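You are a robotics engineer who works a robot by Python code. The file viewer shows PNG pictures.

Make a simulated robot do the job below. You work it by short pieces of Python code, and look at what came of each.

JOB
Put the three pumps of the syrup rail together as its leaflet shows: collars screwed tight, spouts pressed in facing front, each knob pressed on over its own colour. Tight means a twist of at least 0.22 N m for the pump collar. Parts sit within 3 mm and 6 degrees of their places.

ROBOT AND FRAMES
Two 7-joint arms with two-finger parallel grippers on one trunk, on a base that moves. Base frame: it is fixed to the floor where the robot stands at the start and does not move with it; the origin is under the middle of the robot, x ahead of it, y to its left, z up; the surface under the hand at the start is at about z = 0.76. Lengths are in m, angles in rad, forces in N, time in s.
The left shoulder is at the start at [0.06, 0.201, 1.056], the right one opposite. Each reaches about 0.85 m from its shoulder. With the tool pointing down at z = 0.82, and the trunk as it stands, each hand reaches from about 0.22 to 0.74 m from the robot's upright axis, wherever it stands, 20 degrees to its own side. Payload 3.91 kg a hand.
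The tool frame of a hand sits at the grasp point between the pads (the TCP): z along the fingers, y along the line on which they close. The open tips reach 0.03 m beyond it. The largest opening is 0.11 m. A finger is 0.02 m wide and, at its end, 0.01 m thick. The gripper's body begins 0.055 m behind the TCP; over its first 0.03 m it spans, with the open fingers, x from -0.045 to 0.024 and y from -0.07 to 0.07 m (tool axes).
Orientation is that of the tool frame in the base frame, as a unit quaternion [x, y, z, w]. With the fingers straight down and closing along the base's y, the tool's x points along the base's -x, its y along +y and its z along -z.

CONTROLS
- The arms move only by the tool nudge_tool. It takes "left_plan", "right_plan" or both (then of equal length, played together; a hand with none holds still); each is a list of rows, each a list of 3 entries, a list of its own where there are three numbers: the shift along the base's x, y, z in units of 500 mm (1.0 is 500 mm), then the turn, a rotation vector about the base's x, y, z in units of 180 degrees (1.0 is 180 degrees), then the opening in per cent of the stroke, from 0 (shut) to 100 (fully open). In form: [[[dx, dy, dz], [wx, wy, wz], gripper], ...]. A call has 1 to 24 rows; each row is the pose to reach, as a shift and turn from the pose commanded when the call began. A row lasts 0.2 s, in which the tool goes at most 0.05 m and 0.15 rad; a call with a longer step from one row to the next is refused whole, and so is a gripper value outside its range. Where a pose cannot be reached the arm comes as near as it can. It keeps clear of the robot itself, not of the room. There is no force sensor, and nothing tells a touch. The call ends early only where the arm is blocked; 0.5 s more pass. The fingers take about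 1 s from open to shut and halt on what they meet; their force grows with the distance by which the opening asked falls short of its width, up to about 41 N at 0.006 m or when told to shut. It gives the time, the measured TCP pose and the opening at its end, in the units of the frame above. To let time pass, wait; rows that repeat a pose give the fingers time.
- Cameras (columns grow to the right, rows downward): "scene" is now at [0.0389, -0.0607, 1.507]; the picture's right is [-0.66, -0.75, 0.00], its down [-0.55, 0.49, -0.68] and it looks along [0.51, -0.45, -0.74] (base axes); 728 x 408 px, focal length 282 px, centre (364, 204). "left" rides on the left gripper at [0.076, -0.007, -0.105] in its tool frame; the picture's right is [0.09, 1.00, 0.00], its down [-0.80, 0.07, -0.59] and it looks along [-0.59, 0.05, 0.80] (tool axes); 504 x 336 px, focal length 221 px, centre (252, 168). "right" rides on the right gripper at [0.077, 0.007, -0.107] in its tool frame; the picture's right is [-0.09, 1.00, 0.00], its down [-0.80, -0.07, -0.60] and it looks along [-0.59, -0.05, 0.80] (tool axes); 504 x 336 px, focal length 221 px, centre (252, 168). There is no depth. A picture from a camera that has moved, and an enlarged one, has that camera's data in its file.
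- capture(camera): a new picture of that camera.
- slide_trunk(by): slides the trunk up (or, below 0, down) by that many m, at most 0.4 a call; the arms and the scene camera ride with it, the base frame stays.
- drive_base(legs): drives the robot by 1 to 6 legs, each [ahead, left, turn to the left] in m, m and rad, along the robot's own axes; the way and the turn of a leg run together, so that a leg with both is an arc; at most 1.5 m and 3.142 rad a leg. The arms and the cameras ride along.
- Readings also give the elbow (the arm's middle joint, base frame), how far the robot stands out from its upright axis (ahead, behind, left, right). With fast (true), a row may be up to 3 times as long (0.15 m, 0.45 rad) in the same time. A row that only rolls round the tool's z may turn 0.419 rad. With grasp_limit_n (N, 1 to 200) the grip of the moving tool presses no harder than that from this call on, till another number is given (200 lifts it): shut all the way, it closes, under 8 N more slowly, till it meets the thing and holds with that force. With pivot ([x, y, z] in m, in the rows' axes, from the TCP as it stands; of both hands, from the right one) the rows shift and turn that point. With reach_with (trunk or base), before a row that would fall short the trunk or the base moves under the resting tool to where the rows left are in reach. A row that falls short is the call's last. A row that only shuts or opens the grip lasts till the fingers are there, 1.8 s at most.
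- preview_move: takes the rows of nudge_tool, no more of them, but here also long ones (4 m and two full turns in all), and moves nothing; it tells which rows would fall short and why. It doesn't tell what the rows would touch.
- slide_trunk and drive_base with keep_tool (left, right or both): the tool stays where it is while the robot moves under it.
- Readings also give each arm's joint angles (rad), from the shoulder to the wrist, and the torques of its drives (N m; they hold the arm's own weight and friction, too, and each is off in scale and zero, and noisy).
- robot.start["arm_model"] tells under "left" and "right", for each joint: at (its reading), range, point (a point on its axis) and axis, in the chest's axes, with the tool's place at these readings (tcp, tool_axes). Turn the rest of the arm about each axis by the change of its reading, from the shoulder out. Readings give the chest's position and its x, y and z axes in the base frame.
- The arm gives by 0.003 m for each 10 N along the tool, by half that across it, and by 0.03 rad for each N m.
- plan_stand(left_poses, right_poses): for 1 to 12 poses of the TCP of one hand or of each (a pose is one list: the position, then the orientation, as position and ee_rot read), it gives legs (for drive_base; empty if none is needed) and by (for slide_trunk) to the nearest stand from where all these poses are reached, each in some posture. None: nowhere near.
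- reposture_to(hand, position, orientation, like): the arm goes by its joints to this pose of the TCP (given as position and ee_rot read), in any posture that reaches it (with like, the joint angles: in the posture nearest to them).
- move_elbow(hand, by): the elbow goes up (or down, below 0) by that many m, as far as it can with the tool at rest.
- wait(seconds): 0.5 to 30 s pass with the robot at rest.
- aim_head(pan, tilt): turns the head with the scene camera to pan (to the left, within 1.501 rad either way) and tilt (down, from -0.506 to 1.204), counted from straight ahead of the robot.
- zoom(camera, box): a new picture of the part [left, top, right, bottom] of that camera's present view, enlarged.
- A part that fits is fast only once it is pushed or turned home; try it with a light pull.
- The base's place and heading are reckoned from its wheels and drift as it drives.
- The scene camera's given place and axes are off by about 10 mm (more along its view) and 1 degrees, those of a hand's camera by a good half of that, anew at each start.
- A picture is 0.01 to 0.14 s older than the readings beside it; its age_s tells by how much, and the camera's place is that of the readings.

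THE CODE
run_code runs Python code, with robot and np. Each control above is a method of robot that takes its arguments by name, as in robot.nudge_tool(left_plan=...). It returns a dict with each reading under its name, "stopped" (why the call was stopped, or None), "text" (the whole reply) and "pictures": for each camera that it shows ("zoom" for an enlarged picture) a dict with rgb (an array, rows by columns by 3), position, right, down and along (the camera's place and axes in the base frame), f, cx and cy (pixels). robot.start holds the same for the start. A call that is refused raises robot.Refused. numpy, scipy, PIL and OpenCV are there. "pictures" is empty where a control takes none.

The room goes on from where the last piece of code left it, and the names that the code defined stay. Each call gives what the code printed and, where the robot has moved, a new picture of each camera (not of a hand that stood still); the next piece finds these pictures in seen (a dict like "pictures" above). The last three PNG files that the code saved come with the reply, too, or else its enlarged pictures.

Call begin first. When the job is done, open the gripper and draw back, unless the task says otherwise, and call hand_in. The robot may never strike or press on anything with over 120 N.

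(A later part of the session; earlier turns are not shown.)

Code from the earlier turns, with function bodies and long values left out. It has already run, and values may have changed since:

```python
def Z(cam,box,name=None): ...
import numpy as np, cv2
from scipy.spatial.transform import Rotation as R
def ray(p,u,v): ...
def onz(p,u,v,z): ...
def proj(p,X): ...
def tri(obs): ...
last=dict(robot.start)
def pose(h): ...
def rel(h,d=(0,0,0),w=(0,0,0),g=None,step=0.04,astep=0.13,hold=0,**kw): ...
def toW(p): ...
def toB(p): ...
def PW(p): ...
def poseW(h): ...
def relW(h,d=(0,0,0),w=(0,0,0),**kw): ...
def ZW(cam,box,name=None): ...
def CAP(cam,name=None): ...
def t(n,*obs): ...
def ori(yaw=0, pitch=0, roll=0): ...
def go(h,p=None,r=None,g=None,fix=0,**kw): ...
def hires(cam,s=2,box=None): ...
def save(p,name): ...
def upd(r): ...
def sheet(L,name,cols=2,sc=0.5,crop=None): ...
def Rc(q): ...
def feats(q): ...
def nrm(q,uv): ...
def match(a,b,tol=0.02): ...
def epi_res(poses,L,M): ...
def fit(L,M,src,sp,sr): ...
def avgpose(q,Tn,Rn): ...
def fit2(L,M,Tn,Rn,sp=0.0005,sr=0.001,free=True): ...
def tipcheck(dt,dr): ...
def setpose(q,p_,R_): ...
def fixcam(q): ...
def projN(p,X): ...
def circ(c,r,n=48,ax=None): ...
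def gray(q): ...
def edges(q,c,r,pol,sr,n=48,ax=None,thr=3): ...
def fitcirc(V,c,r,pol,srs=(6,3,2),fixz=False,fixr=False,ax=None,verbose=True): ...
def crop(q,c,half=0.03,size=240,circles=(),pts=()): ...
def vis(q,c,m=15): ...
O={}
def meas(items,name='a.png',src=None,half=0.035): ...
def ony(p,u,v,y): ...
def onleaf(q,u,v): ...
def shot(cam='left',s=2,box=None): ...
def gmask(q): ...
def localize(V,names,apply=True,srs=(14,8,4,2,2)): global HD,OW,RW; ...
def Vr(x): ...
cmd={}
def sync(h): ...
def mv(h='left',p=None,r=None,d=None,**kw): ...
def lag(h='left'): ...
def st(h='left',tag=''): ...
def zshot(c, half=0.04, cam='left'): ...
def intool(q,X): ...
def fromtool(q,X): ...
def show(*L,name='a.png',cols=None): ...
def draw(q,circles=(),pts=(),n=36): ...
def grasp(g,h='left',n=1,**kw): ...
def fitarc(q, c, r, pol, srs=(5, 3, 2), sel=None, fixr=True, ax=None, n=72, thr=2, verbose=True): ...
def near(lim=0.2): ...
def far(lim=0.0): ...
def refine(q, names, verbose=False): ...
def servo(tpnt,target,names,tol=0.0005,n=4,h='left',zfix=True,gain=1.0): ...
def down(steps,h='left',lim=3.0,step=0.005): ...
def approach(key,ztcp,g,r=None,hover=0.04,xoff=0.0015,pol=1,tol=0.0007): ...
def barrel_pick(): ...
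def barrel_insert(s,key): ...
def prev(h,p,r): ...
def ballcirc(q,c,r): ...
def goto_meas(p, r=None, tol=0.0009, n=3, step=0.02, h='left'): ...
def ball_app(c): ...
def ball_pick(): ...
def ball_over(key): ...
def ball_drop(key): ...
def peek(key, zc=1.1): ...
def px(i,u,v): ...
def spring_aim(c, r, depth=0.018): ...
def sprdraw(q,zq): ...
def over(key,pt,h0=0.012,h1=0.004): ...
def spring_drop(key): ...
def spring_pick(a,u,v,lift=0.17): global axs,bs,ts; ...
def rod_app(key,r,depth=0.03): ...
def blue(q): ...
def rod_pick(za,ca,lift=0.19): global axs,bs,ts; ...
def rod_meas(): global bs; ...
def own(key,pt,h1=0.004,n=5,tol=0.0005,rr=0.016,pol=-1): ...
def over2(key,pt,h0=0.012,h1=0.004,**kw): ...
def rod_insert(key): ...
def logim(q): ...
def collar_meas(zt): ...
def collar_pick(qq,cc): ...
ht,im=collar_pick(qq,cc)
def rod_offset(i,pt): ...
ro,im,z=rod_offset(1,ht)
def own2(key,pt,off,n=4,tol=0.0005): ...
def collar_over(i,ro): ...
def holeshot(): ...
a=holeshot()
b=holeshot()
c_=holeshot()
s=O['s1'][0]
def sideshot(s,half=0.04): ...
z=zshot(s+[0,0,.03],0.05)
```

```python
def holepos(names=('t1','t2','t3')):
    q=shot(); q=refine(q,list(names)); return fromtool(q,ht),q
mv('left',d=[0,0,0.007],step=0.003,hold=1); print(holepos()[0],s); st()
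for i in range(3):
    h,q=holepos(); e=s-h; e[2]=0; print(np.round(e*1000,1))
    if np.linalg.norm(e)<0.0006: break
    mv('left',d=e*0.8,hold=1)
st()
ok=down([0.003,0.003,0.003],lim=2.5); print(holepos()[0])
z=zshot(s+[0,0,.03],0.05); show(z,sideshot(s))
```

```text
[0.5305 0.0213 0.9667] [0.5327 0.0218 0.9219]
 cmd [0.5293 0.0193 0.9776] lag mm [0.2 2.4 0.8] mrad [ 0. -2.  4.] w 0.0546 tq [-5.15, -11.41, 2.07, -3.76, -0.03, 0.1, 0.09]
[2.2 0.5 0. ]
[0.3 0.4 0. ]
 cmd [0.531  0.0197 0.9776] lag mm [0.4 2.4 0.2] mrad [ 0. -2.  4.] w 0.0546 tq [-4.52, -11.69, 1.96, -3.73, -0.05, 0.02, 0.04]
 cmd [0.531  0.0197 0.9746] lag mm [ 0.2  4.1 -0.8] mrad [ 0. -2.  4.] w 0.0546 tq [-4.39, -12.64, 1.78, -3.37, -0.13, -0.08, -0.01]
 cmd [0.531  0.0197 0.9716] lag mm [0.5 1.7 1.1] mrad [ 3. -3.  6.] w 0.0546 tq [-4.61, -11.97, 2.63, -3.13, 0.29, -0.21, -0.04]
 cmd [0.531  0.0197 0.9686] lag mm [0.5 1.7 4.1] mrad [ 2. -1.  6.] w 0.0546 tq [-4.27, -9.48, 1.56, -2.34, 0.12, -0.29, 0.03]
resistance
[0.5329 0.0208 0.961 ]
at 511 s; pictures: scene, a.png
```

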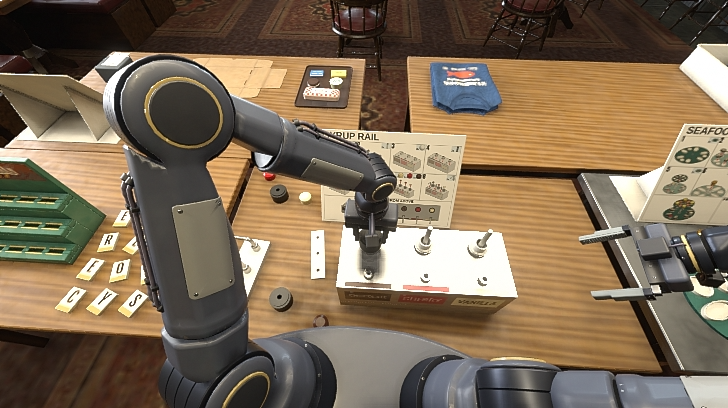

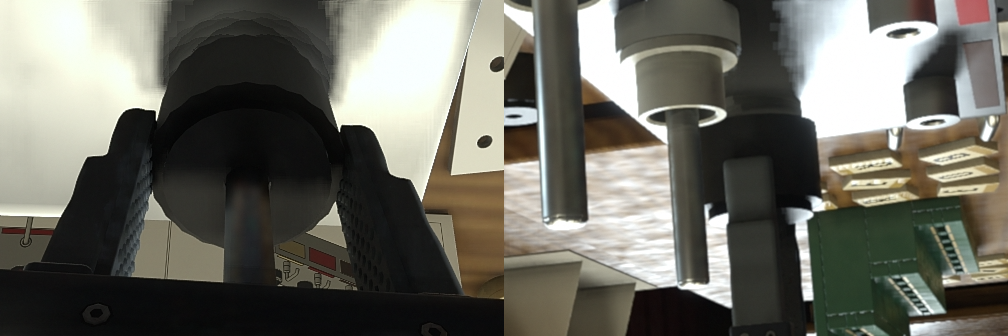

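```python
yaw=0.0
def turn(deg,dz=0.0,pt=None,astep=0.12,hold=1,log=True):
    global yaw
    pt=ht if pt is None else pt
    p,r=cmd['left']; c=p+r.apply(pt); r2=R.from_euler('z',deg,degrees=True)*r
    mv('left',c-r2.apply(pt)+[0,0,dz],r2,astep=astep,hold=hold); yaw+=deg
    if log:
        a,b=lag(); pm,rm=poseW('left'); tq=last['left_joint torques']
        print('yaw %4.0f hole'%yaw,np.round(pm+rm.apply(pt),4),'lag',np.round(a,1),np.round(b),'t7',tq[6],'t5,6',tq[4:6],'j7',last['left_joint angles'][6],'w',last['left_grip_width'])
    return last['left_joint torques'][6]
mv('left',d=[0,-0.0007,0.0015],hold=1); st()
for i in range(6):
    t=turn(-15)
    if abs(t)>0.3: break
print(last["left joints allow a turn about the tool's z of"])
show(sideshot(s))
```

```text
cmd [0.531  0.019  0.9701] lag mm [0.5 2.4 2.6] mrad [ 2. -1.  6.] w 0.0546 tq [-5.46, -9.92, 2.3, -3.13, 0.11, -0.59, 0.1]
yaw  -15 hole [0.5321 0.021  0.9614] lag [0.4 2.5 2.5] [ 2. -2. 10.] t7 -0.02 t5,6 [0.06, -0.44] j7 0.803 w 0.0546
yaw  -30 hole [0.5321 0.0213 0.9613] lag [0.3 2.8 2.4] [ 2. -4.  7.] t7 -0.02 t5,6 [0.01, -0.58] j7 0.571 w 0.0546
yaw  -45 hole [0.5317 0.0216 0.9594] lag [-0.1  3.1  0.5] [ 4. -3.  8.] t7 -0.02 t5,6 [0.11, -0.56] j7 0.339 w 0.0545
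yaw  -60 hole [0.5317 0.0218 0.9592] lag [-0.   3.2  0.3] [ 5. -4.  7.] t7 -0.02 t5,6 [0.18, -0.42] j7 0.105 w 0.0545
yaw  -75 hole [0.5322 0.0222 0.9601] lag [0.5 3.6 1.2] [ 5. -4.  6.] t7 -0.01 t5,6 [0.09, -0.53] j7 -0.131 w 0.0545
yaw  -90 hole [0.5324 0.0224 0.96  ] lag [0.7 3.8 1.1] [ 5. -3.  3.] t7 -0.01 t5,6 [-0.01, -0.84] j7 -0.363 w 0.0545
[2.793, -5.061]
at 517 s; pictures: scene, left, a.png
```

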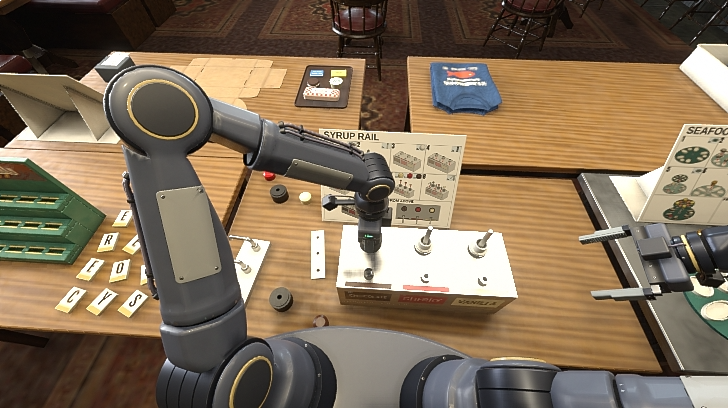

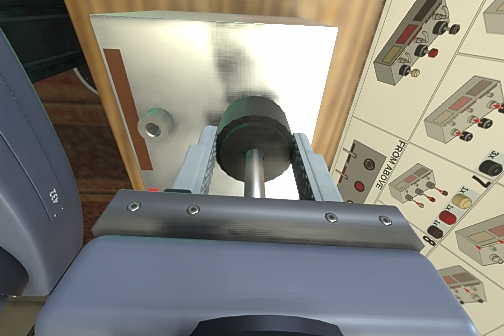

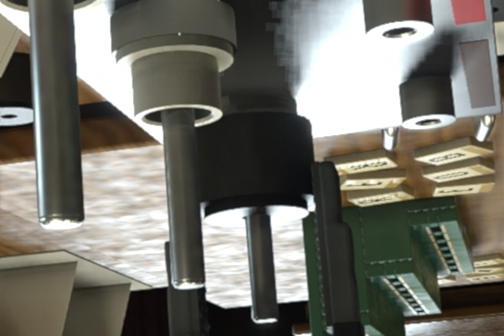

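```python
for i in range(8):
    t=turn(-15,dz=-0.0003)
    if abs(t)>0.3: break
print(last["left joints allow a turn about the tool's z of"],last['left_joint angles'])
show(sideshot(s))
```

```text
yaw -105 hole [0.5323 0.0231 0.9599] lag [0.6 4.5 1.3] [ 4. -1.  6.] t7 0.03 t5,6 [0.02, -0.65] j7 -0.599 w 0.0544
yaw -120 hole [0.5326 0.0232 0.9598] lag [0.8 4.7 1.5] [ 1. -1.  5.] t7 0.0 t5,6 [0.06, -0.65] j7 -0.845 w 0.0544
yaw -135 hole [0.5328 0.0233 0.9596] lag [1.1 4.8 1.6] [ 1. -2.  5.] t7 -0.01 t5,6 [0.57, -0.46] j7 -1.073 w 0.0544
yaw -150 hole [0.5331 0.0218 0.9583] lag [1.4 3.3 0.6] [1. 3. 2.] t7 0.01 t5,6 [0.22, -0.48] j7 -1.323 w 0.0543
yaw -165 hole [0.5333 0.0218 0.9582] lag [1.6 3.3 0.8] [3. 3. 7.] t7 -0.02 t5,6 [0.43, -0.38] j7 -1.559 w 0.0543
yaw -180 hole [0.5344 0.0236 0.9596] lag [2.7 5.1 2.5] [1. 2. 9.] t7 0.01 t5,6 [0.46, -0.6] j7 -1.801 w 0.0543
yaw -195 hole [0.5345 0.0234 0.9595] lag [2.8 4.9 2.7] [2. 0. 6.] t7 0.01 t5,6 [0.46, -0.91] j7 -2.049 w 0.0543
yaw -210 hole [0.5339 0.0231 0.9593] lag [2.2 4.5 2.8] [4. 2. 2.] t7 0.0 t5,6 [0.31, -0.52] j7 -2.295 w 0.0542
[0.698, -6.283] [0.127, 0.93, 0.887, 1.909, -1.096, 1.173, -2.295]
at 524 s; pictures: scene, left, a.png
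```

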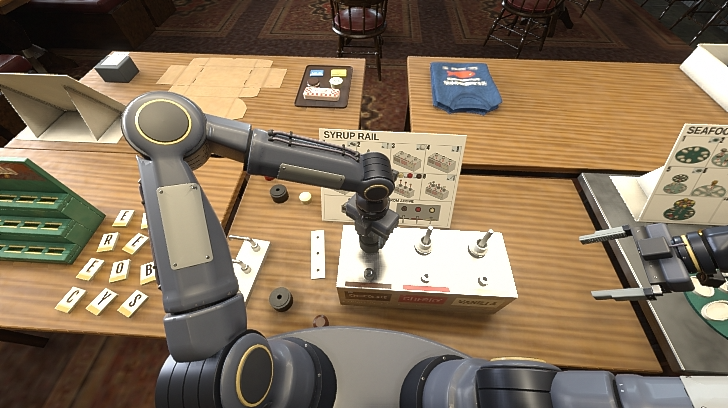

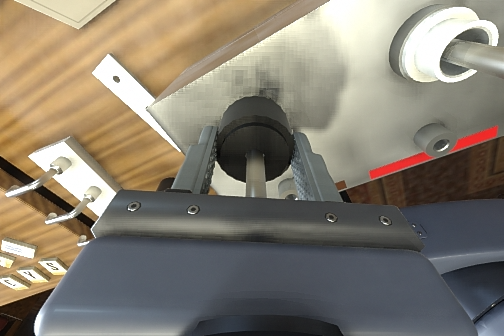

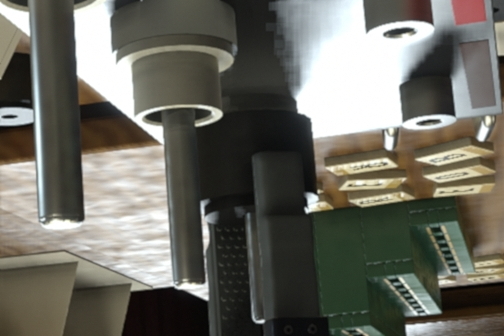

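```python
def rbox(c,half=0.035):
    q=CAP('right'); q['cam']='right'; q['tp'],q['tr']=poseW('right'); q=fixcam(q); u=proj(q,c); dd=(c-q['position'])@q['along']; hh=max(half*q['f']/dd,28); return [float(u[0]-1.5*hh),float(u[1]-hh),float(u[0]+1.5*hh),float(u[1]+hh)]
box=rbox(s+[0,0,.015])
a=ZW('right',box)
mv('left',d=[0,0,0.003],hold=1); st(); mv('left',d=[0,0,0.003],hold=1); st(); b=ZW('right',box)
mv('left',d=[0,0,-0.004],hold=1); st(); c_=ZW('right',box)
show(a,b,c_)
```

```text
cmd [0.532  0.0177 0.9707] lag mm [ 2.2  4.5 -0.2] mrad [4. 4. 1.] w 0.0542 tq [-6.34, -13.07, 5.41, -2.13, 0.09, -0.5, 0.04]
 cmd [0.532  0.0177 0.9737] lag mm [ 2.2  4.5 -3.2] mrad [4. 4. 1.] w 0.0542 tq [-7.33, -15.62, 7.24, -2.08, 0.56, -0.12, 0.08]
 cmd [0.532  0.0177 0.9697] lag mm [2.2 4.5 0.8] mrad [6. 4. 1.] w 0.0542 tq [-7.08, -11.41, 5.31, -2.25, 0.26, -0.77, -0.01]
at 525 s; pictures: scene, a.png
```

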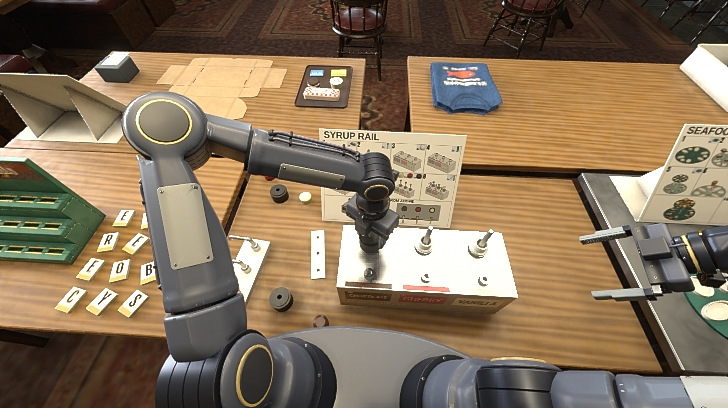

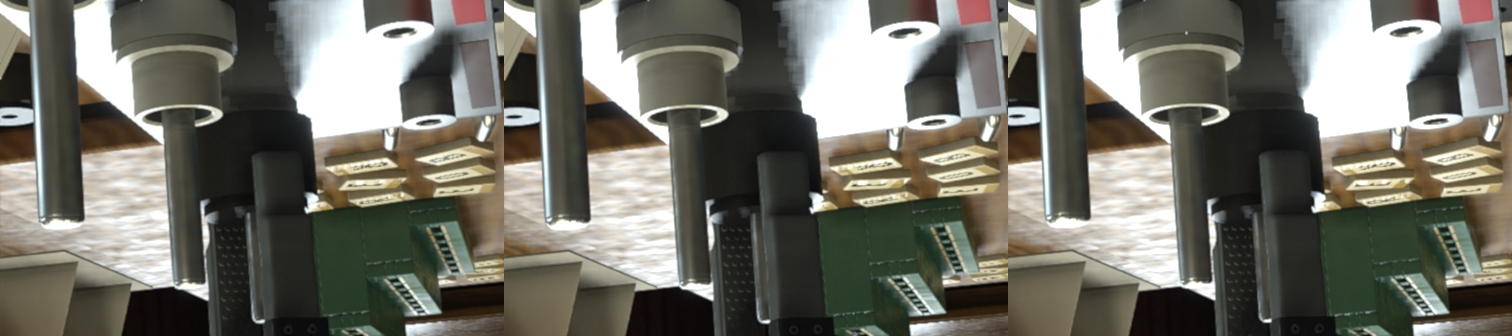

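```python
Z0=np.zeros(3)
def rewind(deg,Cxy,ztcp):
    grasp(74)
    n=int(np.ceil(abs(deg)/100))
    for i in range(n): turn(deg/n,pt=Z0,astep=0.3,hold=0,log=False)
    goto_meas([Cxy[0],Cxy[1],ztcp],tol=0.0005)
def regrip(N=30):
    grasp(55); grasp(0,grasp_limit_n=7); grasp(0,grasp_limit_n=N); st()
C1=np.array([0.533,0.0220])
rewind(300,C1,0.9712); print(last['left_joint angles'],last['left_elbow'])
p,r=poseW('left'); z=zshot(p+r.apply([0,0,.012]),0.04); show(z)
```

```text
goto err [-0.2 -0.1  0.3]
[-0.674, 0.703, -0.194, 1.915, -0.278, 0.728, 2.306] [0.3485, -0.4818, 1.4092]
at 533 s; pictures: scene, left, a.png
```

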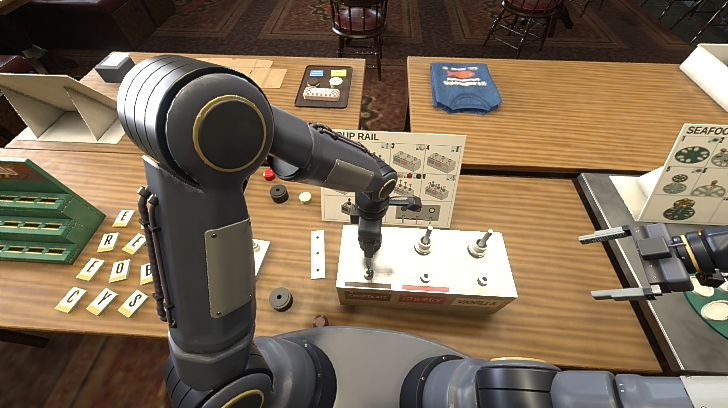

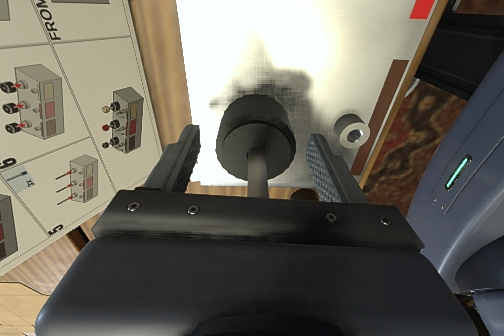

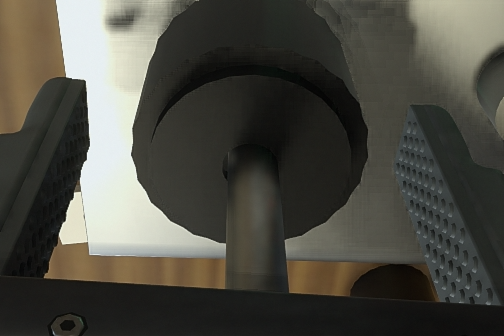

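```python
regrip(10)
def screw(total,step=10,lim=0.15,feed=0.003,t0=0.05):
    for i in range(int(total/step)):
        t=turn(-step,dz=-feed*step/360,pt=Z0,hold=0,log=(i%3==2))
        t=last['left_joint torques'][6]
        if abs(t-t0)>lim+0.05: print('twist',t,'at yaw',yaw,lag()); return True
    return False
tight=screw(300); show(ZW('right',box))
```

```text
cmd [0.5327 0.0193 0.9708] lag mm [0.8 3.4 0.5] mrad [2. 3. 6.] w 0.0576 tq [-4.41, -11.04, 0.18, -3.31, -0.11, -0.22, 0.07]
yaw   60 hole [0.5335 0.0227 0.971 ] lag [0.8 3.4 0.5] [4. 1. 7.] t7 -0.01 t5,6 [-0.57, -0.27] j7 1.897 w 0.0574
yaw   30 hole [0.5334 0.0229 0.9708] lag [0.7 3.5 0.5] [3. 4. 6.] t7 -0.02 t5,6 [-0.72, 0.16] j7 1.452 w 0.0574
yaw    0 hole [0.5332 0.0226 0.969 ] lag [ 0.5  3.3 -1. ] [ 2. -1.  6.] t7 -0.02 t5,6 [-0.24, -0.01] j7 1.007 w 0.0576
yaw  -30 hole [0.5334 0.0225 0.9687] lag [ 0.6  3.2 -1.1] [ 4. -0.  5.] t7 -0.01 t5,6 [-0.32, -0.84] j7 0.564 w 0.0575
yaw  -60 hole [0.5329 0.0224 0.9695] lag [ 0.2  3.  -0. ] [3. 3. 1.] t7 0.0 t5,6 [-0.66, -0.26] j7 0.094 w 0.0575
yaw  -90 hole [0.5328 0.0223 0.9693] lag [0.1 3.  0. ] [-2.  4.  4.] t7 -0.01 t5,6 [-0.6, -0.15] j7 -0.363 w 0.0576
yaw -120 hole [0.5326 0.0226 0.9691] lag [-0.1  3.3  0.1] [-7.  4.  7.] t7 0.0 t5,6 [-0.49, 0.85] j7 -0.84 w 0.0576
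yaw -150 hole [0.5329 0.0228 0.968 ] lag [ 0.2  3.5 -0.8] [-5.  4.  8.] t7 0.0 t5,6 [-0.85, -0.03] j7 -1.312 w 0.0576
yaw -180 hole [0.5329 0.0228 0.9678] lag [ 0.2  3.5 -0.7] [-2. -0.  4.] t7 0.0 t5,6 [-0.13, 0.21] j7 -1.792 w 0.0575
yaw -210 hole [0.5329 0.0227 0.9675] lag [ 0.2  3.4 -0.8] [4. 4. 7.] t7 0.0 t5,6 [-0.27, -0.04] j7 -2.288 w 0.0574
at 558 s; pictures: scene, left, a.png
```

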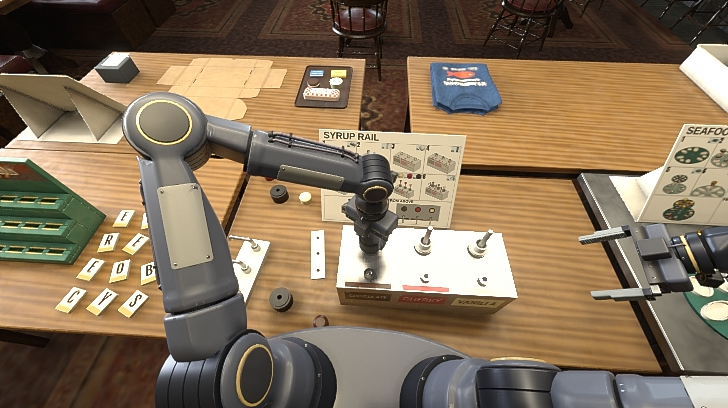

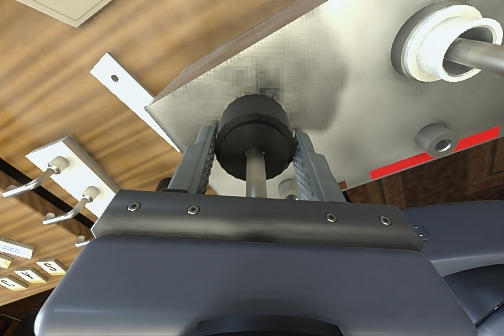

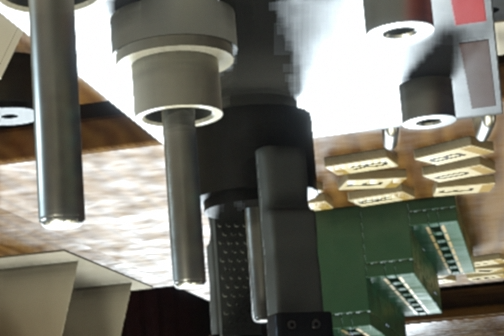

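```python
rewind(300,C1,0.9682); regrip(10)
tight=screw(300,feed=0.004); show(ZW('right',box))
```

```text
goto err [-1.2  0.2  0.2]
 cmd [0.5317 0.0181 0.9679] lag mm [1.7 3.2 0.3] mrad [4. 2. 2.] w 0.0563 tq [-4.82, -11.95, 0.75, -3.49, -0.04, 0.02, 0.08]
yaw   60 hole [0.533  0.0214 0.9685] lag [1.3 3.2 1. ] [6. 3. 5.] t7 0.0 t5,6 [-0.17, -0.36] j7 1.895 w 0.0563
yaw   30 hole [0.5326 0.0209 0.9668] lag [ 0.9  2.8 -0.4] [ 4.  0. 10.] t7 -0.01 t5,6 [0.12, -0.18] j7 1.463 w 0.0562
yaw    0 hole [0.5325 0.0211 0.9664] lag [ 0.8  3.  -0.5] [ 2. -1.  7.] t7 0.01 t5,6 [-0.51, -0.18] j7 1.028 w 0.0562
yaw  -30 hole [0.5318 0.0212 0.9674] lag [0.  3.1 0.9] [4. 2. 7.] t7 0.07 t5,6 [-0.05, -1.24] j7 0.572 w 0.0558
yaw  -60 hole [0.5319 0.0212 0.9672] lag [0.1 3.1 1. ] [ 4.  1. -2.] t7 0.01 t5,6 [0.46, -0.27] j7 0.113 w 0.0559
yaw  -90 hole [0.5321 0.0213 0.967 ] lag [0.3 3.2 1.1] [ 2. -1.  2.] t7 0.01 t5,6 [0.22, -0.07] j7 -0.358 w 0.0561
yaw -120 hole [0.5328 0.0227 0.9657] lag [1.1 4.6 0.2] [ 1. -4.  3.] t7 0.0 t5,6 [0.37, -0.53] j7 -0.824 w 0.0556
yaw -150 hole [0.5323 0.0212 0.9654] lag [0.6 3.1 0.2] [ 2.  1. -0.] t7 0.02 t5,6 [-0.63, -0.73] j7 -1.302 w 0.0542
yaw -180 hole [0.5328 0.0214 0.9653] lag [1.  3.3 0.4] [-0.  2.  6.] t7 -0.02 t5,6 [-0.58, -0.87] j7 -1.789 w 0.0535
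yaw -210 hole [0.5325 0.0224 0.9646] lag [0.8 4.3 0.1] [6. 8. 2.] t7 -0.01 t5,6 [-0.45, -1.3] j7 -2.285 w 0.0534
at 591 s; pictures: scene, left, a.png
```

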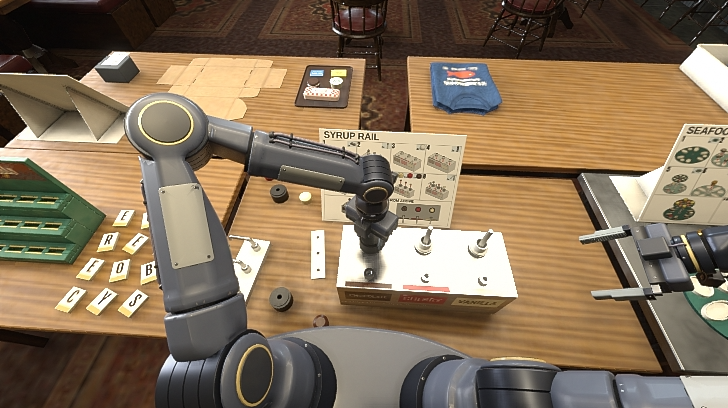

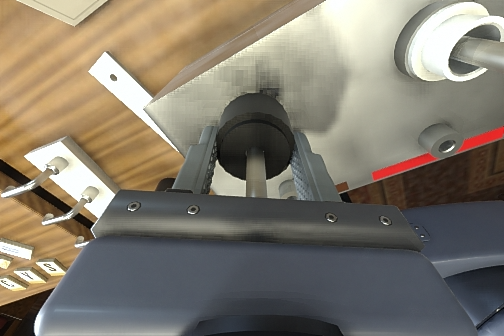

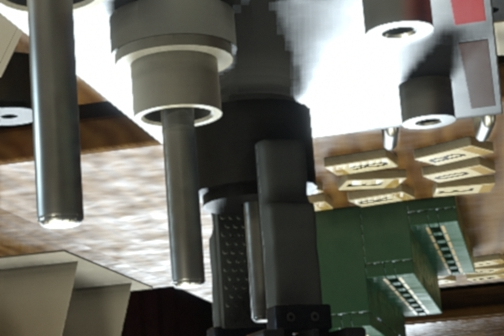

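```python
rewind(300,C1,0.9652); a=ZW('right',box); regrip(10)
tight=screw(300,feed=0.004); show(a,ZW('right',box))
```

```text
goto err [0.  0.1 0.2]
 cmd [0.5327 0.0185 0.9657] lag mm [0.7 3.5 0.1] mrad [4. 7. 3.] w 0.0571 tq [-4.68, -12.16, 0.53, -3.89, -0.1, -0.06, 0.06]
yaw   60 hole [0.5334 0.022  0.9655] lag [0.7 3.5 0.2] [4. 1. 5.] t7 0.07 t5,6 [-0.29, -0.26] j7 1.906 w 0.0571
yaw   30 hole [0.5334 0.0219 0.9653] lag [0.7 3.4 0.3] [6. 1. 8.] t7 -0.01 t5,6 [-0.26, -0.54] j7 1.471 w 0.0571
yaw    0 hole [0.5331 0.0222 0.9655] lag [0.3 3.7 0.8] [ 2. -1.  7.] t7 0.03 t5,6 [-0.61, -0.41] j7 1.044 w 0.0572
yaw  -30 hole [0.5333 0.022  0.9653] lag [0.5 3.6 1. ] [4. 2. 9.] t7 -0.05 t5,6 [-0.5, -0.85] j7 0.585 w 0.0572
yaw  -60 hole [0.5331 0.0216 0.9648] lag [0.4 3.2 0.8] [7. 2. 2.] t7 0.0 t5,6 [-0.14, -0.53] j7 0.119 w 0.0572
yaw  -90 hole [0.5329 0.0215 0.9645] lag [0.1 3.  0.8] [4. 2. 9.] t7 0.0 t5,6 [-0.77, -0.48] j7 -0.34 w 0.0572
yaw -120 hole [0.5326 0.0216 0.9626] lag [-0.2  3.1 -0.7] [1. 1. 1.] t7 0.03 t5,6 [-0.11, -0.15] j7 -0.824 w 0.0572
yaw -150 hole [0.5325 0.0218 0.9623] lag [-0.3  3.4 -0.7] [-0.  4. 10.] t7 -0.01 t5,6 [-0.8, -0.03] j7 -1.3 w 0.0572
yaw -180 hole [0.5326 0.0224 0.9642] lag [-0.1  3.9  1.5] [1. 4. 9.] t7 0.0 t5,6 [-0.99, -0.6] j7 -1.785 w 0.0572
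twist -0.32 at yaw -200.0 (array([0.1211, 3.9208, 1.7508]), array([ 5.672 ,  6.3084, 18.3933]))
at 623 s; pictures: scene, left, a.png
```

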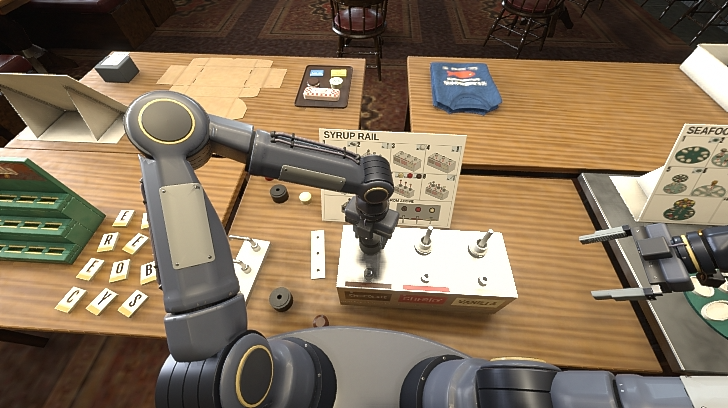

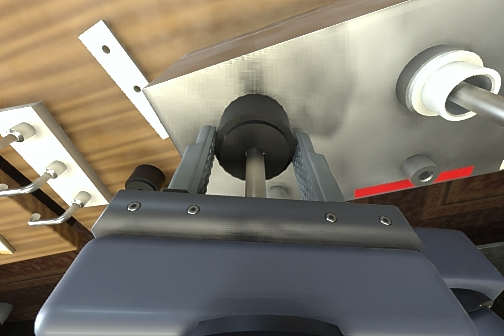

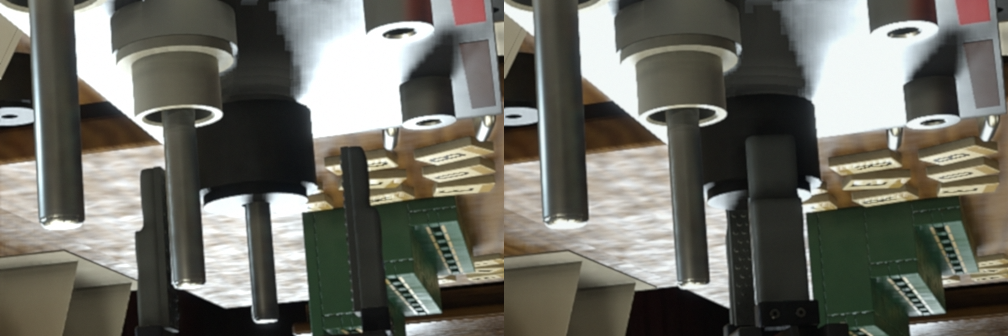

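```python
def tq7(n=5):
    v=[]
    for i in range(n): upd(robot.wait(seconds=0.5)); v.append(last['left_joint torques'][6])
    return np.round(np.mean(v),3),v,np.round(lag()[1][2],1)
print(tq7())
grasp(0,grasp_limit_n=15)
for i in range(4):
    turn(-1,pt=Z0,log=False); t=tq7(3); print(yaw,t,last['left_grip_width'])
    if t[0]<-0.42: break
```

```text
(np.float64(-0.21), [-0.31, -0.24, -0.21, -0.15, -0.14], np.float64(11.3))
-201.0 (np.float64(-0.213), [-0.26, -0.3, -0.08], np.float64(11.7)) 0.057
-202.0 (np.float64(-0.26), [-0.31, -0.26, -0.21], np.float64(9.4)) 0.057
-203.0 (np.float64(-0.283), [-0.33, -0.29, -0.23], np.float64(16.1)) 0.057
-204.0 (np.float64(-0.28), [-0.31, -0.28, -0.25], np.float64(12.1)) 0.057
at 634 s; pictures: scene, left
```

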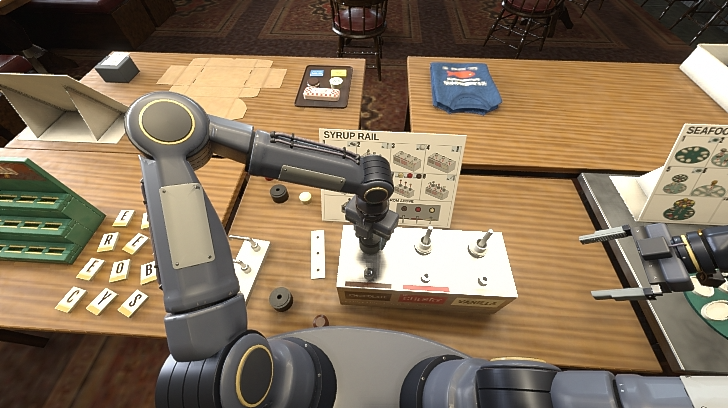

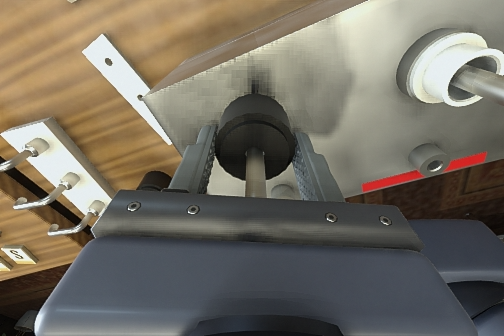

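```python
grasp(0,grasp_limit_n=22)
hb=[195,95,315,195]
a=ZW('left',hb); sa=ZW('scene',[330,215,530,320])
for i in range(3):
    turn(-2,pt=Z0,log=False,hold=0); print(yaw,last['left_joint torques'][6],np.round(lag()[1]),last['left_grip_width'])
    if last['left_joint torques'][6]<-0.5: break
b=ZW('left',hb); sb=ZW('scene',[330,215,530,320])
def bright(q,g=0.5): return (255*(q['rgb']/255.)**g).astype(np.uint8)
show(bright(a),bright(b)); show(sa,sb,name='b.png')
```

```text
-206.0 -0.44 [ 6.  4. 16.] 0.0567
-208.0 -0.45 [ 6.  4. 22.] 0.0567
-210.0 -0.5 [ 6.  4. 17.] 0.0567
at 636 s; pictures: scene, left, a.png, b.png
```

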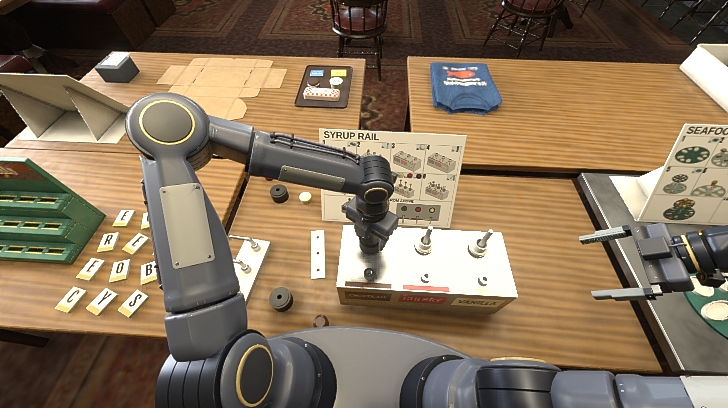

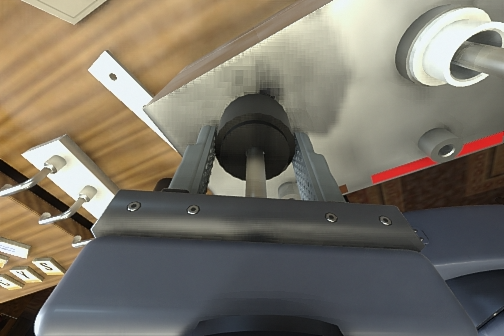

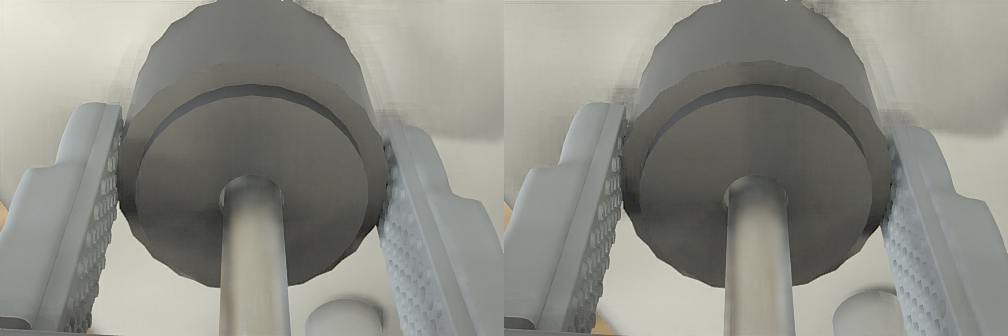

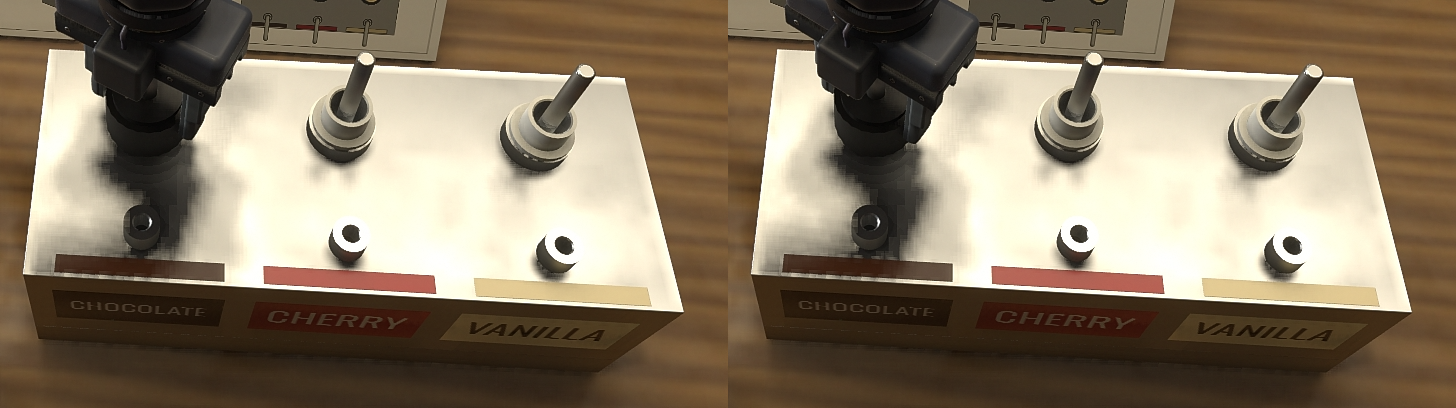

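```python
def collar_leave():
    global yaw
    grasp(74); mv('left',d=[0,0,0.11],step=0.025)
    n=int(np.ceil(abs(yaw)/100)); d=-yaw/max(n,1)
    for i in range(n): turn(d,pt=Z0,astep=0.3,hold=0,log=False)
    yaw=0.0
collar_leave(); print(last['left_joint angles'])
a=ZW('right',box); z=zshot(s+[0,0,.03],0.05)
mv('left',[0.60,0.25,1.08]); mv('left',[0.76,0.36,0.98],ori(-90))
prev('left',[0.764,0.359,0.811],ori(-90))
qq,cc,q0=approach('colC',0.8115,72,ori(-90),xoff=0.001); st()
show(a,z,q0,draw(qq,[cc]),cols=2)
```

```text
[-0.374, 0.518, 0.297, 1.801, -0.478, 1.115, 0.923]
[0.764, 0.359, 0.811] every row is in reach
c [0.764  0.3598 0.8002] d 12.6 mm med 0.31 n [20]
 err [-2.5 -1.6  2. ]
c [0.7635 0.3602 0.8002] d 12.6 mm med 0.37 n [22]
 err [-0.2  1.9 -1.5]
c [0.7641 0.3604 0.8002] d 12.6 mm med 0.40 n [24]
 err [ 0.1  0.4 -0.5]
 cmd [0.7622 0.3582 0.8119] lag mm [ 3.  1. -0.] mrad [-2.  4.  4.] w 0.0789 tq [-6.9, -19.98, 2.42, -3.63, -0.07, 0.05, 0.01]
at 652 s; pictures: scene, left, a.png
```

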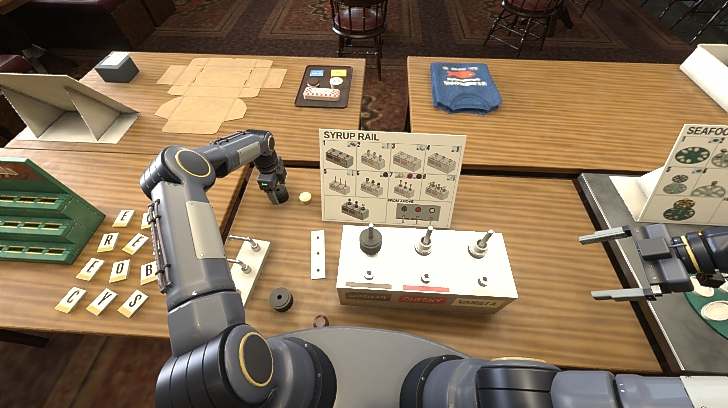

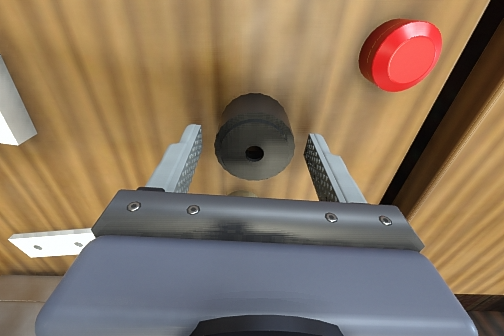

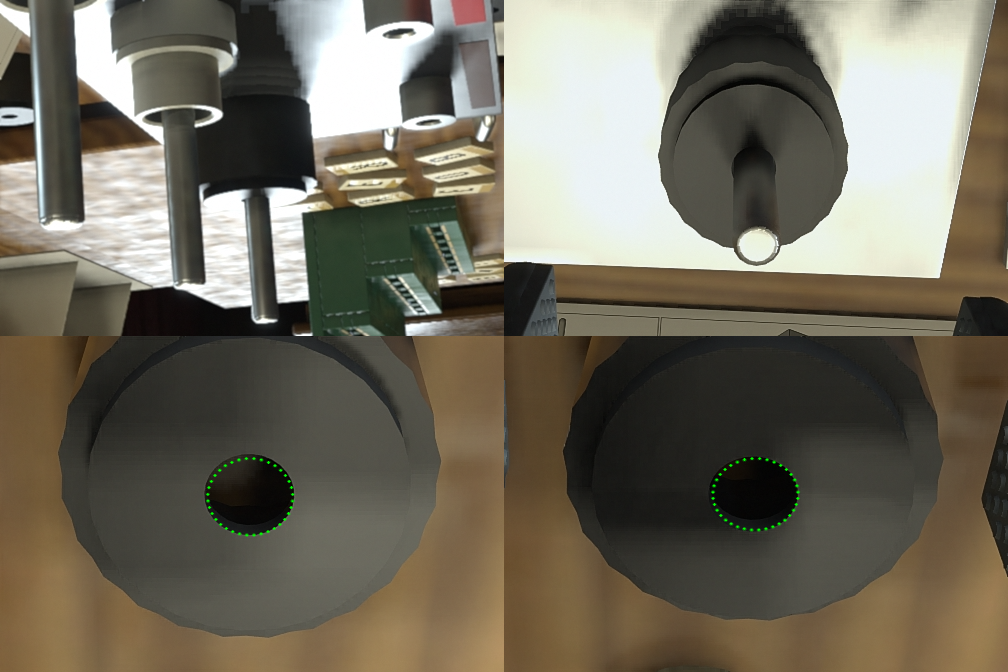

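```python
ht,im=collar_pick(qq,cc)
mv('left',[0.62,0.25,1.10],ori(-45)); mv('left',[0.55,0.0,1.15],ori(0))
ro,im2,z=rod_offset(2,ht); show(im,im2,name='b.png')
assert np.linalg.norm(ro[:2])<0.003
show(*collar_over(2,ro),cols=2)
```

```text
cmd [0.7622 0.3582 0.8119] lag mm [1.4 1.3 1.4] mrad [-2.  1.  2.] w 0.056 tq [-7.19, -18.79, 2.18, -2.87, -0.01, 0.03, 0.07]
  arc c [0.7615 0.3631 0.9417] d 13.0 med 0.19 n 46
  arc c [0.7615 0.3631 0.9417] d 47.4 med 0.25 n 19
[ 0.0017 -0.0007  0.0117] [ 0.0017 -0.0006  0.0117]
  arc c [ 0.5374 -0.1138  0.9462] d 32.0 med 0.17 n 30
  arc c [ 0.5383 -0.1131  1.0085] d 10.3 med 0.19 n 27
rod minus barrel mm [0.8374 0.6202]
 own err [-3.   1.5 -5.1] rim vs map [ 0.2 -0.4  0. ]
 own err [-1.1  0.3  0.3] rim vs map [ 0.8 -0.6  0. ]
 own err [0.2 0.  0.6] rim vs map [0.6 0.2 0. ]
 cmd [ 0.5384 -0.115   1.0271] lag mm [0.2 2.9 0.8] mrad [-0.  2.  4.] w 0.056 tq [-5.03, -15.27, 2.43, -4.27, -0.05, -0.1, 0.08]
hole [ 0.5374 -0.1128  1.0157]
at 669 s; pictures: scene, left, b.png, a.png
```

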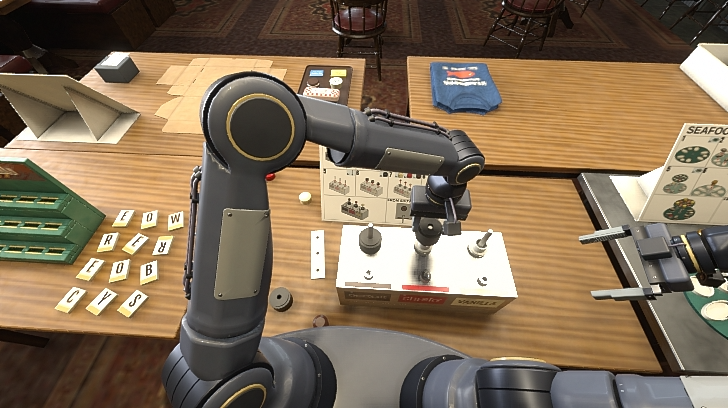

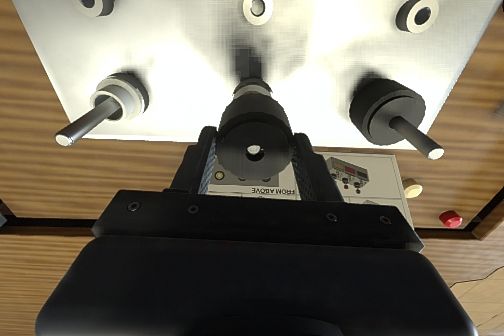

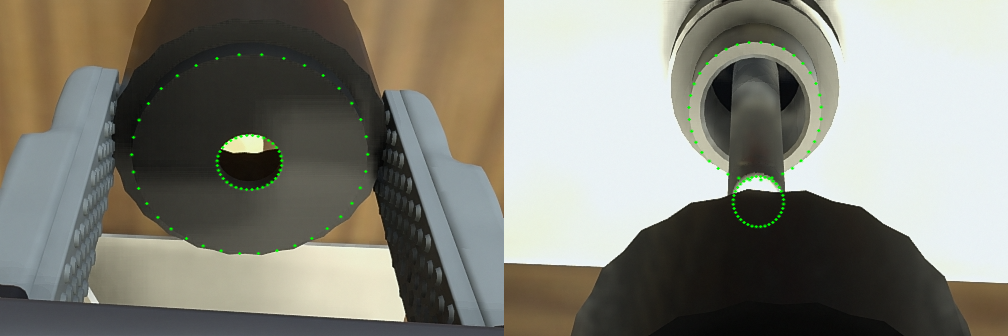

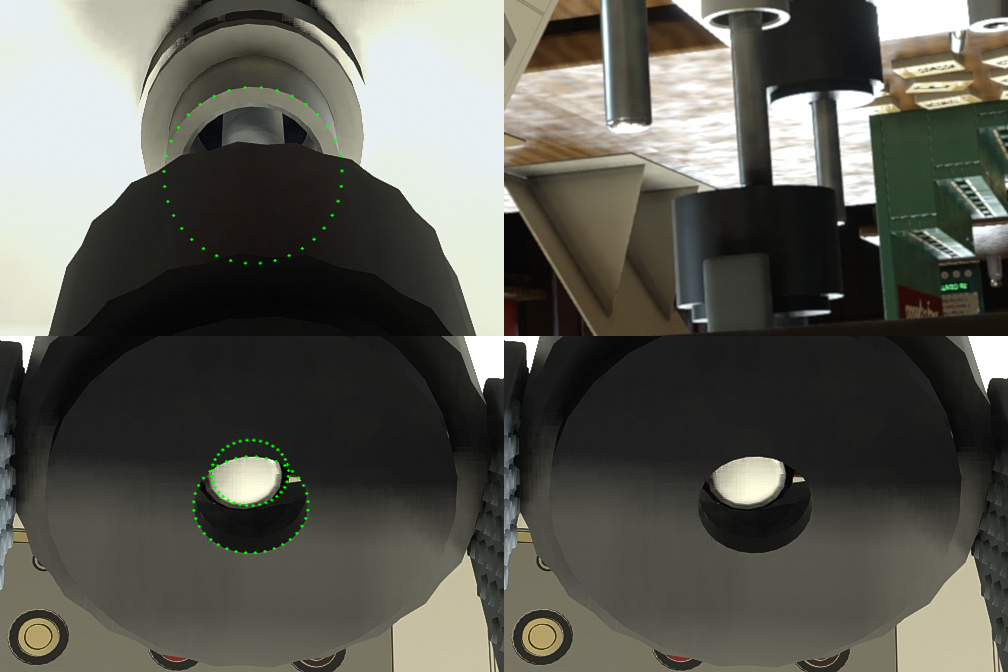

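```python
def collar_down(i):
    s=O['s%d'%i][0]
    if not down([0.004,0.003,0.003],step=0.002,lim=2.2): return
    a=holeshot()
    if not down([0.015,0.015,0.008]): return
    for k in range(3):
        h,q=holepos(); e=s-h; e[2]=0; print(np.round(e*1000,1),h[2])
        if np.linalg.norm(e)<0.0006: break
        mv('left',d=e*0.8,hold=1)
    st(); down([0.003,0.002,0.002,0.002,0.002],lim=2.2); print(holepos()[0])
    show(a,sideshot(s))
mv('left',d=[0.0002,-0.0007,0],hold=1)
collar_down(2)
```

```text
cmd [ 0.5386 -0.1157  1.0231] lag mm [0.5 2.1 1. ] mrad [2. 0. 4.] w 0.056 tq [-5.08, -15.17, 2.29, -4.22, -0.14, -0.09, 0.09]
 cmd [ 0.5386 -0.1157  1.0201] lag mm [0.2 2.4 0.2] mrad [2. 0. 4.] w 0.056 tq [-4.57, -14.74, 2.36, -4.74, -0.08, 0.01, 0.02]
 cmd [ 0.5386 -0.1157  1.0171] lag mm [1.2 2.  0.3] mrad [-0.  2.  4.] w 0.056 tq [-4.91, -14.78, 2.33, -4.28, -0.12, -0.08, 0.06]
hole [ 0.5382 -0.1143  1.0056]
 cmd [ 0.5386 -0.1157  1.0021] lag mm [-0.5  2.   1.3] mrad [-0.  2.  4.] w 0.056 tq [-4.96, -15.71, 2.42, -4.03, -0.08, -0.09, 0.07]
 cmd [ 0.5386 -0.1157  0.9871] lag mm [1.  1.7 0.6] mrad [-0.  2.  4.] w 0.056 tq [-5.38, -14.88, 2.32, -4.51, -0.09, 0.0, 0.09]
 cmd [ 0.5386 -0.1157  0.9791] lag mm [0.2 3.1 0.2] mrad [2. 0. 4.] w 0.056 tq [-5.3, -15.7, 2.28, -4.09, -0.15, -0.09, 0.08]
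[1.8 0.2 0. ] 0.967984999887687
[0.9 0.4 0. ] 0.968561526821919
[-0.3 -0.4  0. ] 0.9687898630191741
 cmd [ 0.5407 -0.1153  0.9791] lag mm [1.4 2.7 1.6] mrad [-0.  2.  4.] w 0.056 tq [-4.75, -15.73, 2.15, -3.95, -0.15, 0.02, 0.07]
 cmd [ 0.5407 -0.1153  0.9761] lag mm [0.2 4.  0.9] mrad [-0.  2.  4.] w 0.056 tq [-5.17, -15.68, 2.22, -3.91, -0.17, -0.1, 0.08]
 cmd [ 0.5407 -0.1153  0.9741] lag mm [-1.3  2.6 -0.2] mrad [-0.  2.  4.] w 0.0564 tq [-3.67, -16.81, 1.99, -4.8, -0.39, -0.08, -0.06]
 cmd [ 0.5407 -0.1153  0.9721] lag mm [-1.2  2.7  1.8] mrad [-1.  4.  4.] w 0.0557 tq [-3.22, -13.89, -0.18, -4.54, -0.98, -0.2, 0.08]
 cmd [ 0.5407 -0.1153  0.9701] lag mm [-1.2  2.7  3.8] mrad [-1.  4.  4.] w 0.0557 tq [-2.58, -11.86, -0.67, -3.92, -0.97, -0.32, 0.02]
 cmd [ 0.5407 -0.1153  0.9681] lag mm [-1.2  2.7  5.8] mrad [-1.  4.  4.] w 0.0557 tq [-2.96, -11.17, -0.35, -4.04, -0.85, -0.67, 0.01]
resistance
[ 0.5377 -0.113   0.962 ]
at 678 s; pictures: scene, left, a.png
```

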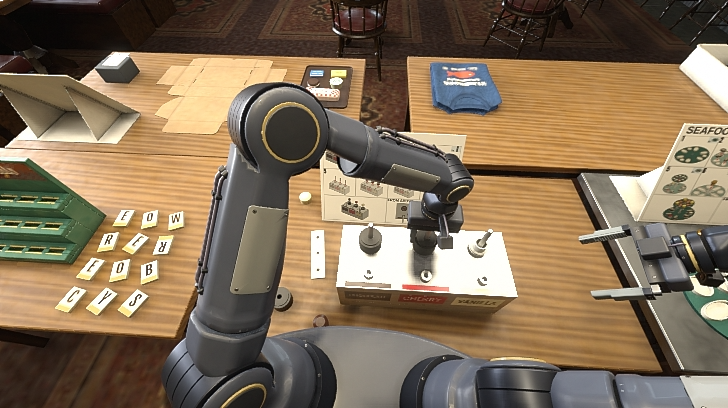

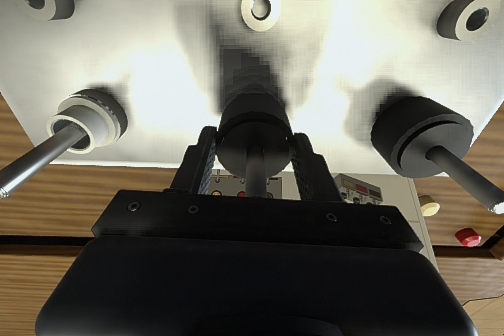

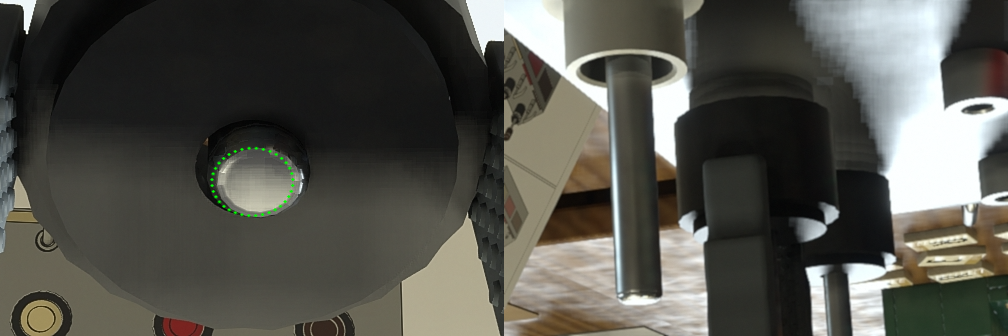

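```python
s=O['s2'][0]; box=rbox(s+[0,0,.015]); a=ZW('right',box)
mv('left',d=[-0.001,0,0.003],hold=1); st()
yaw=0.0; htt=ht+[-0.001,0.0007,0]
def first_stroke(total=210):
    for i in range(int(total/15)):
        t=turn(-15,dz=-0.00014,pt=htt,hold=0,log=(i%2==1))
        if abs(t)>0.3: print('twist!'); return False
    l=lag()[0][2]; mv('left',d=[0,0,(l+2.0)/1000],step=0.003,hold=1); st(); mv('left',d=[0,0,-0.0022],hold=1); st()
    return True
first_stroke(); show(a,ZW('right',box)); print(last['left_joint angles'])
```

```text
cmd [ 0.5397 -0.1153  0.9711] lag mm [-0.2  2.7  2.8] mrad [-1.  4.  4.] w 0.0557 tq [-3.76, -14.66, 0.32, -3.67, -0.77, -0.26, 0.11]
yaw  -30 hole [ 0.5389 -0.1125  0.962 ] lag [-0.1  2.8  2.9] [0. 2. 5.] t7 0.01 t5,6 [-0.61, -0.2] j7 0.721 w 0.0557
yaw  -60 hole [ 0.539  -0.1124  0.9617] lag [0.  2.8 2.9] [5. 3. 7.] t7 -0.04 t5,6 [-0.63, -0.72] j7 0.265 w 0.0557
yaw  -90 hole [ 0.5383 -0.1117  0.9617] lag [-0.7  3.5  3.2] [3. 1. 2.] t7 -0.01 t5,6 [-0.73, -0.33] j7 -0.218 w 0.0557
yaw -120 hole [ 0.5385 -0.1118  0.9614] lag [-0.5  3.4  3.1] [ 4.  1. -2.] t7 -0.02 t5,6 [-0.77, -0.31] j7 -0.696 w 0.0557
yaw -150 hole [ 0.5398 -0.1128  0.9615] lag [0.8 2.4 3.5] [ 3. -1.  4.] t7 0.0 t5,6 [-0.81, -0.28] j7 -1.173 w 0.0557
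yaw -180 hole [ 0.5398 -0.1131  0.9612] lag [0.8 2.2 3.5] [2. 0. 6.] t7 -0.01 t5,6 [-0.86, -0.75] j7 -1.672 w 0.0557
yaw -210 hole [ 0.5399 -0.1132  0.961 ] lag [0.8 2.1 3.6] [-0. -2.  2.] t7 0.0 t5,6 [-0.39, 0.33] j7 -2.168 w 0.0557
 cmd [ 0.5384 -0.1149  0.9747] lag mm [ 0.8  2.1 -2. ] mrad [ 2. -0.  2.] w 0.0557 tq [-5.56, -19.53, 6.46, -3.7, -0.67, 0.17, 0.05]
 cmd [ 0.5384 -0.1149  0.9725] lag mm [0.8 2.1 0.2] mrad [ 2. -0.  2.] w 0.0557 tq [-5.28, -17.25, 5.26, -3.56, -0.62, 0.13, 0.01]
[-0.192, 1.185, 0.901, 1.58, -1.129, 1.302, -2.169]
at 693 s; pictures: scene, left, a.png
```

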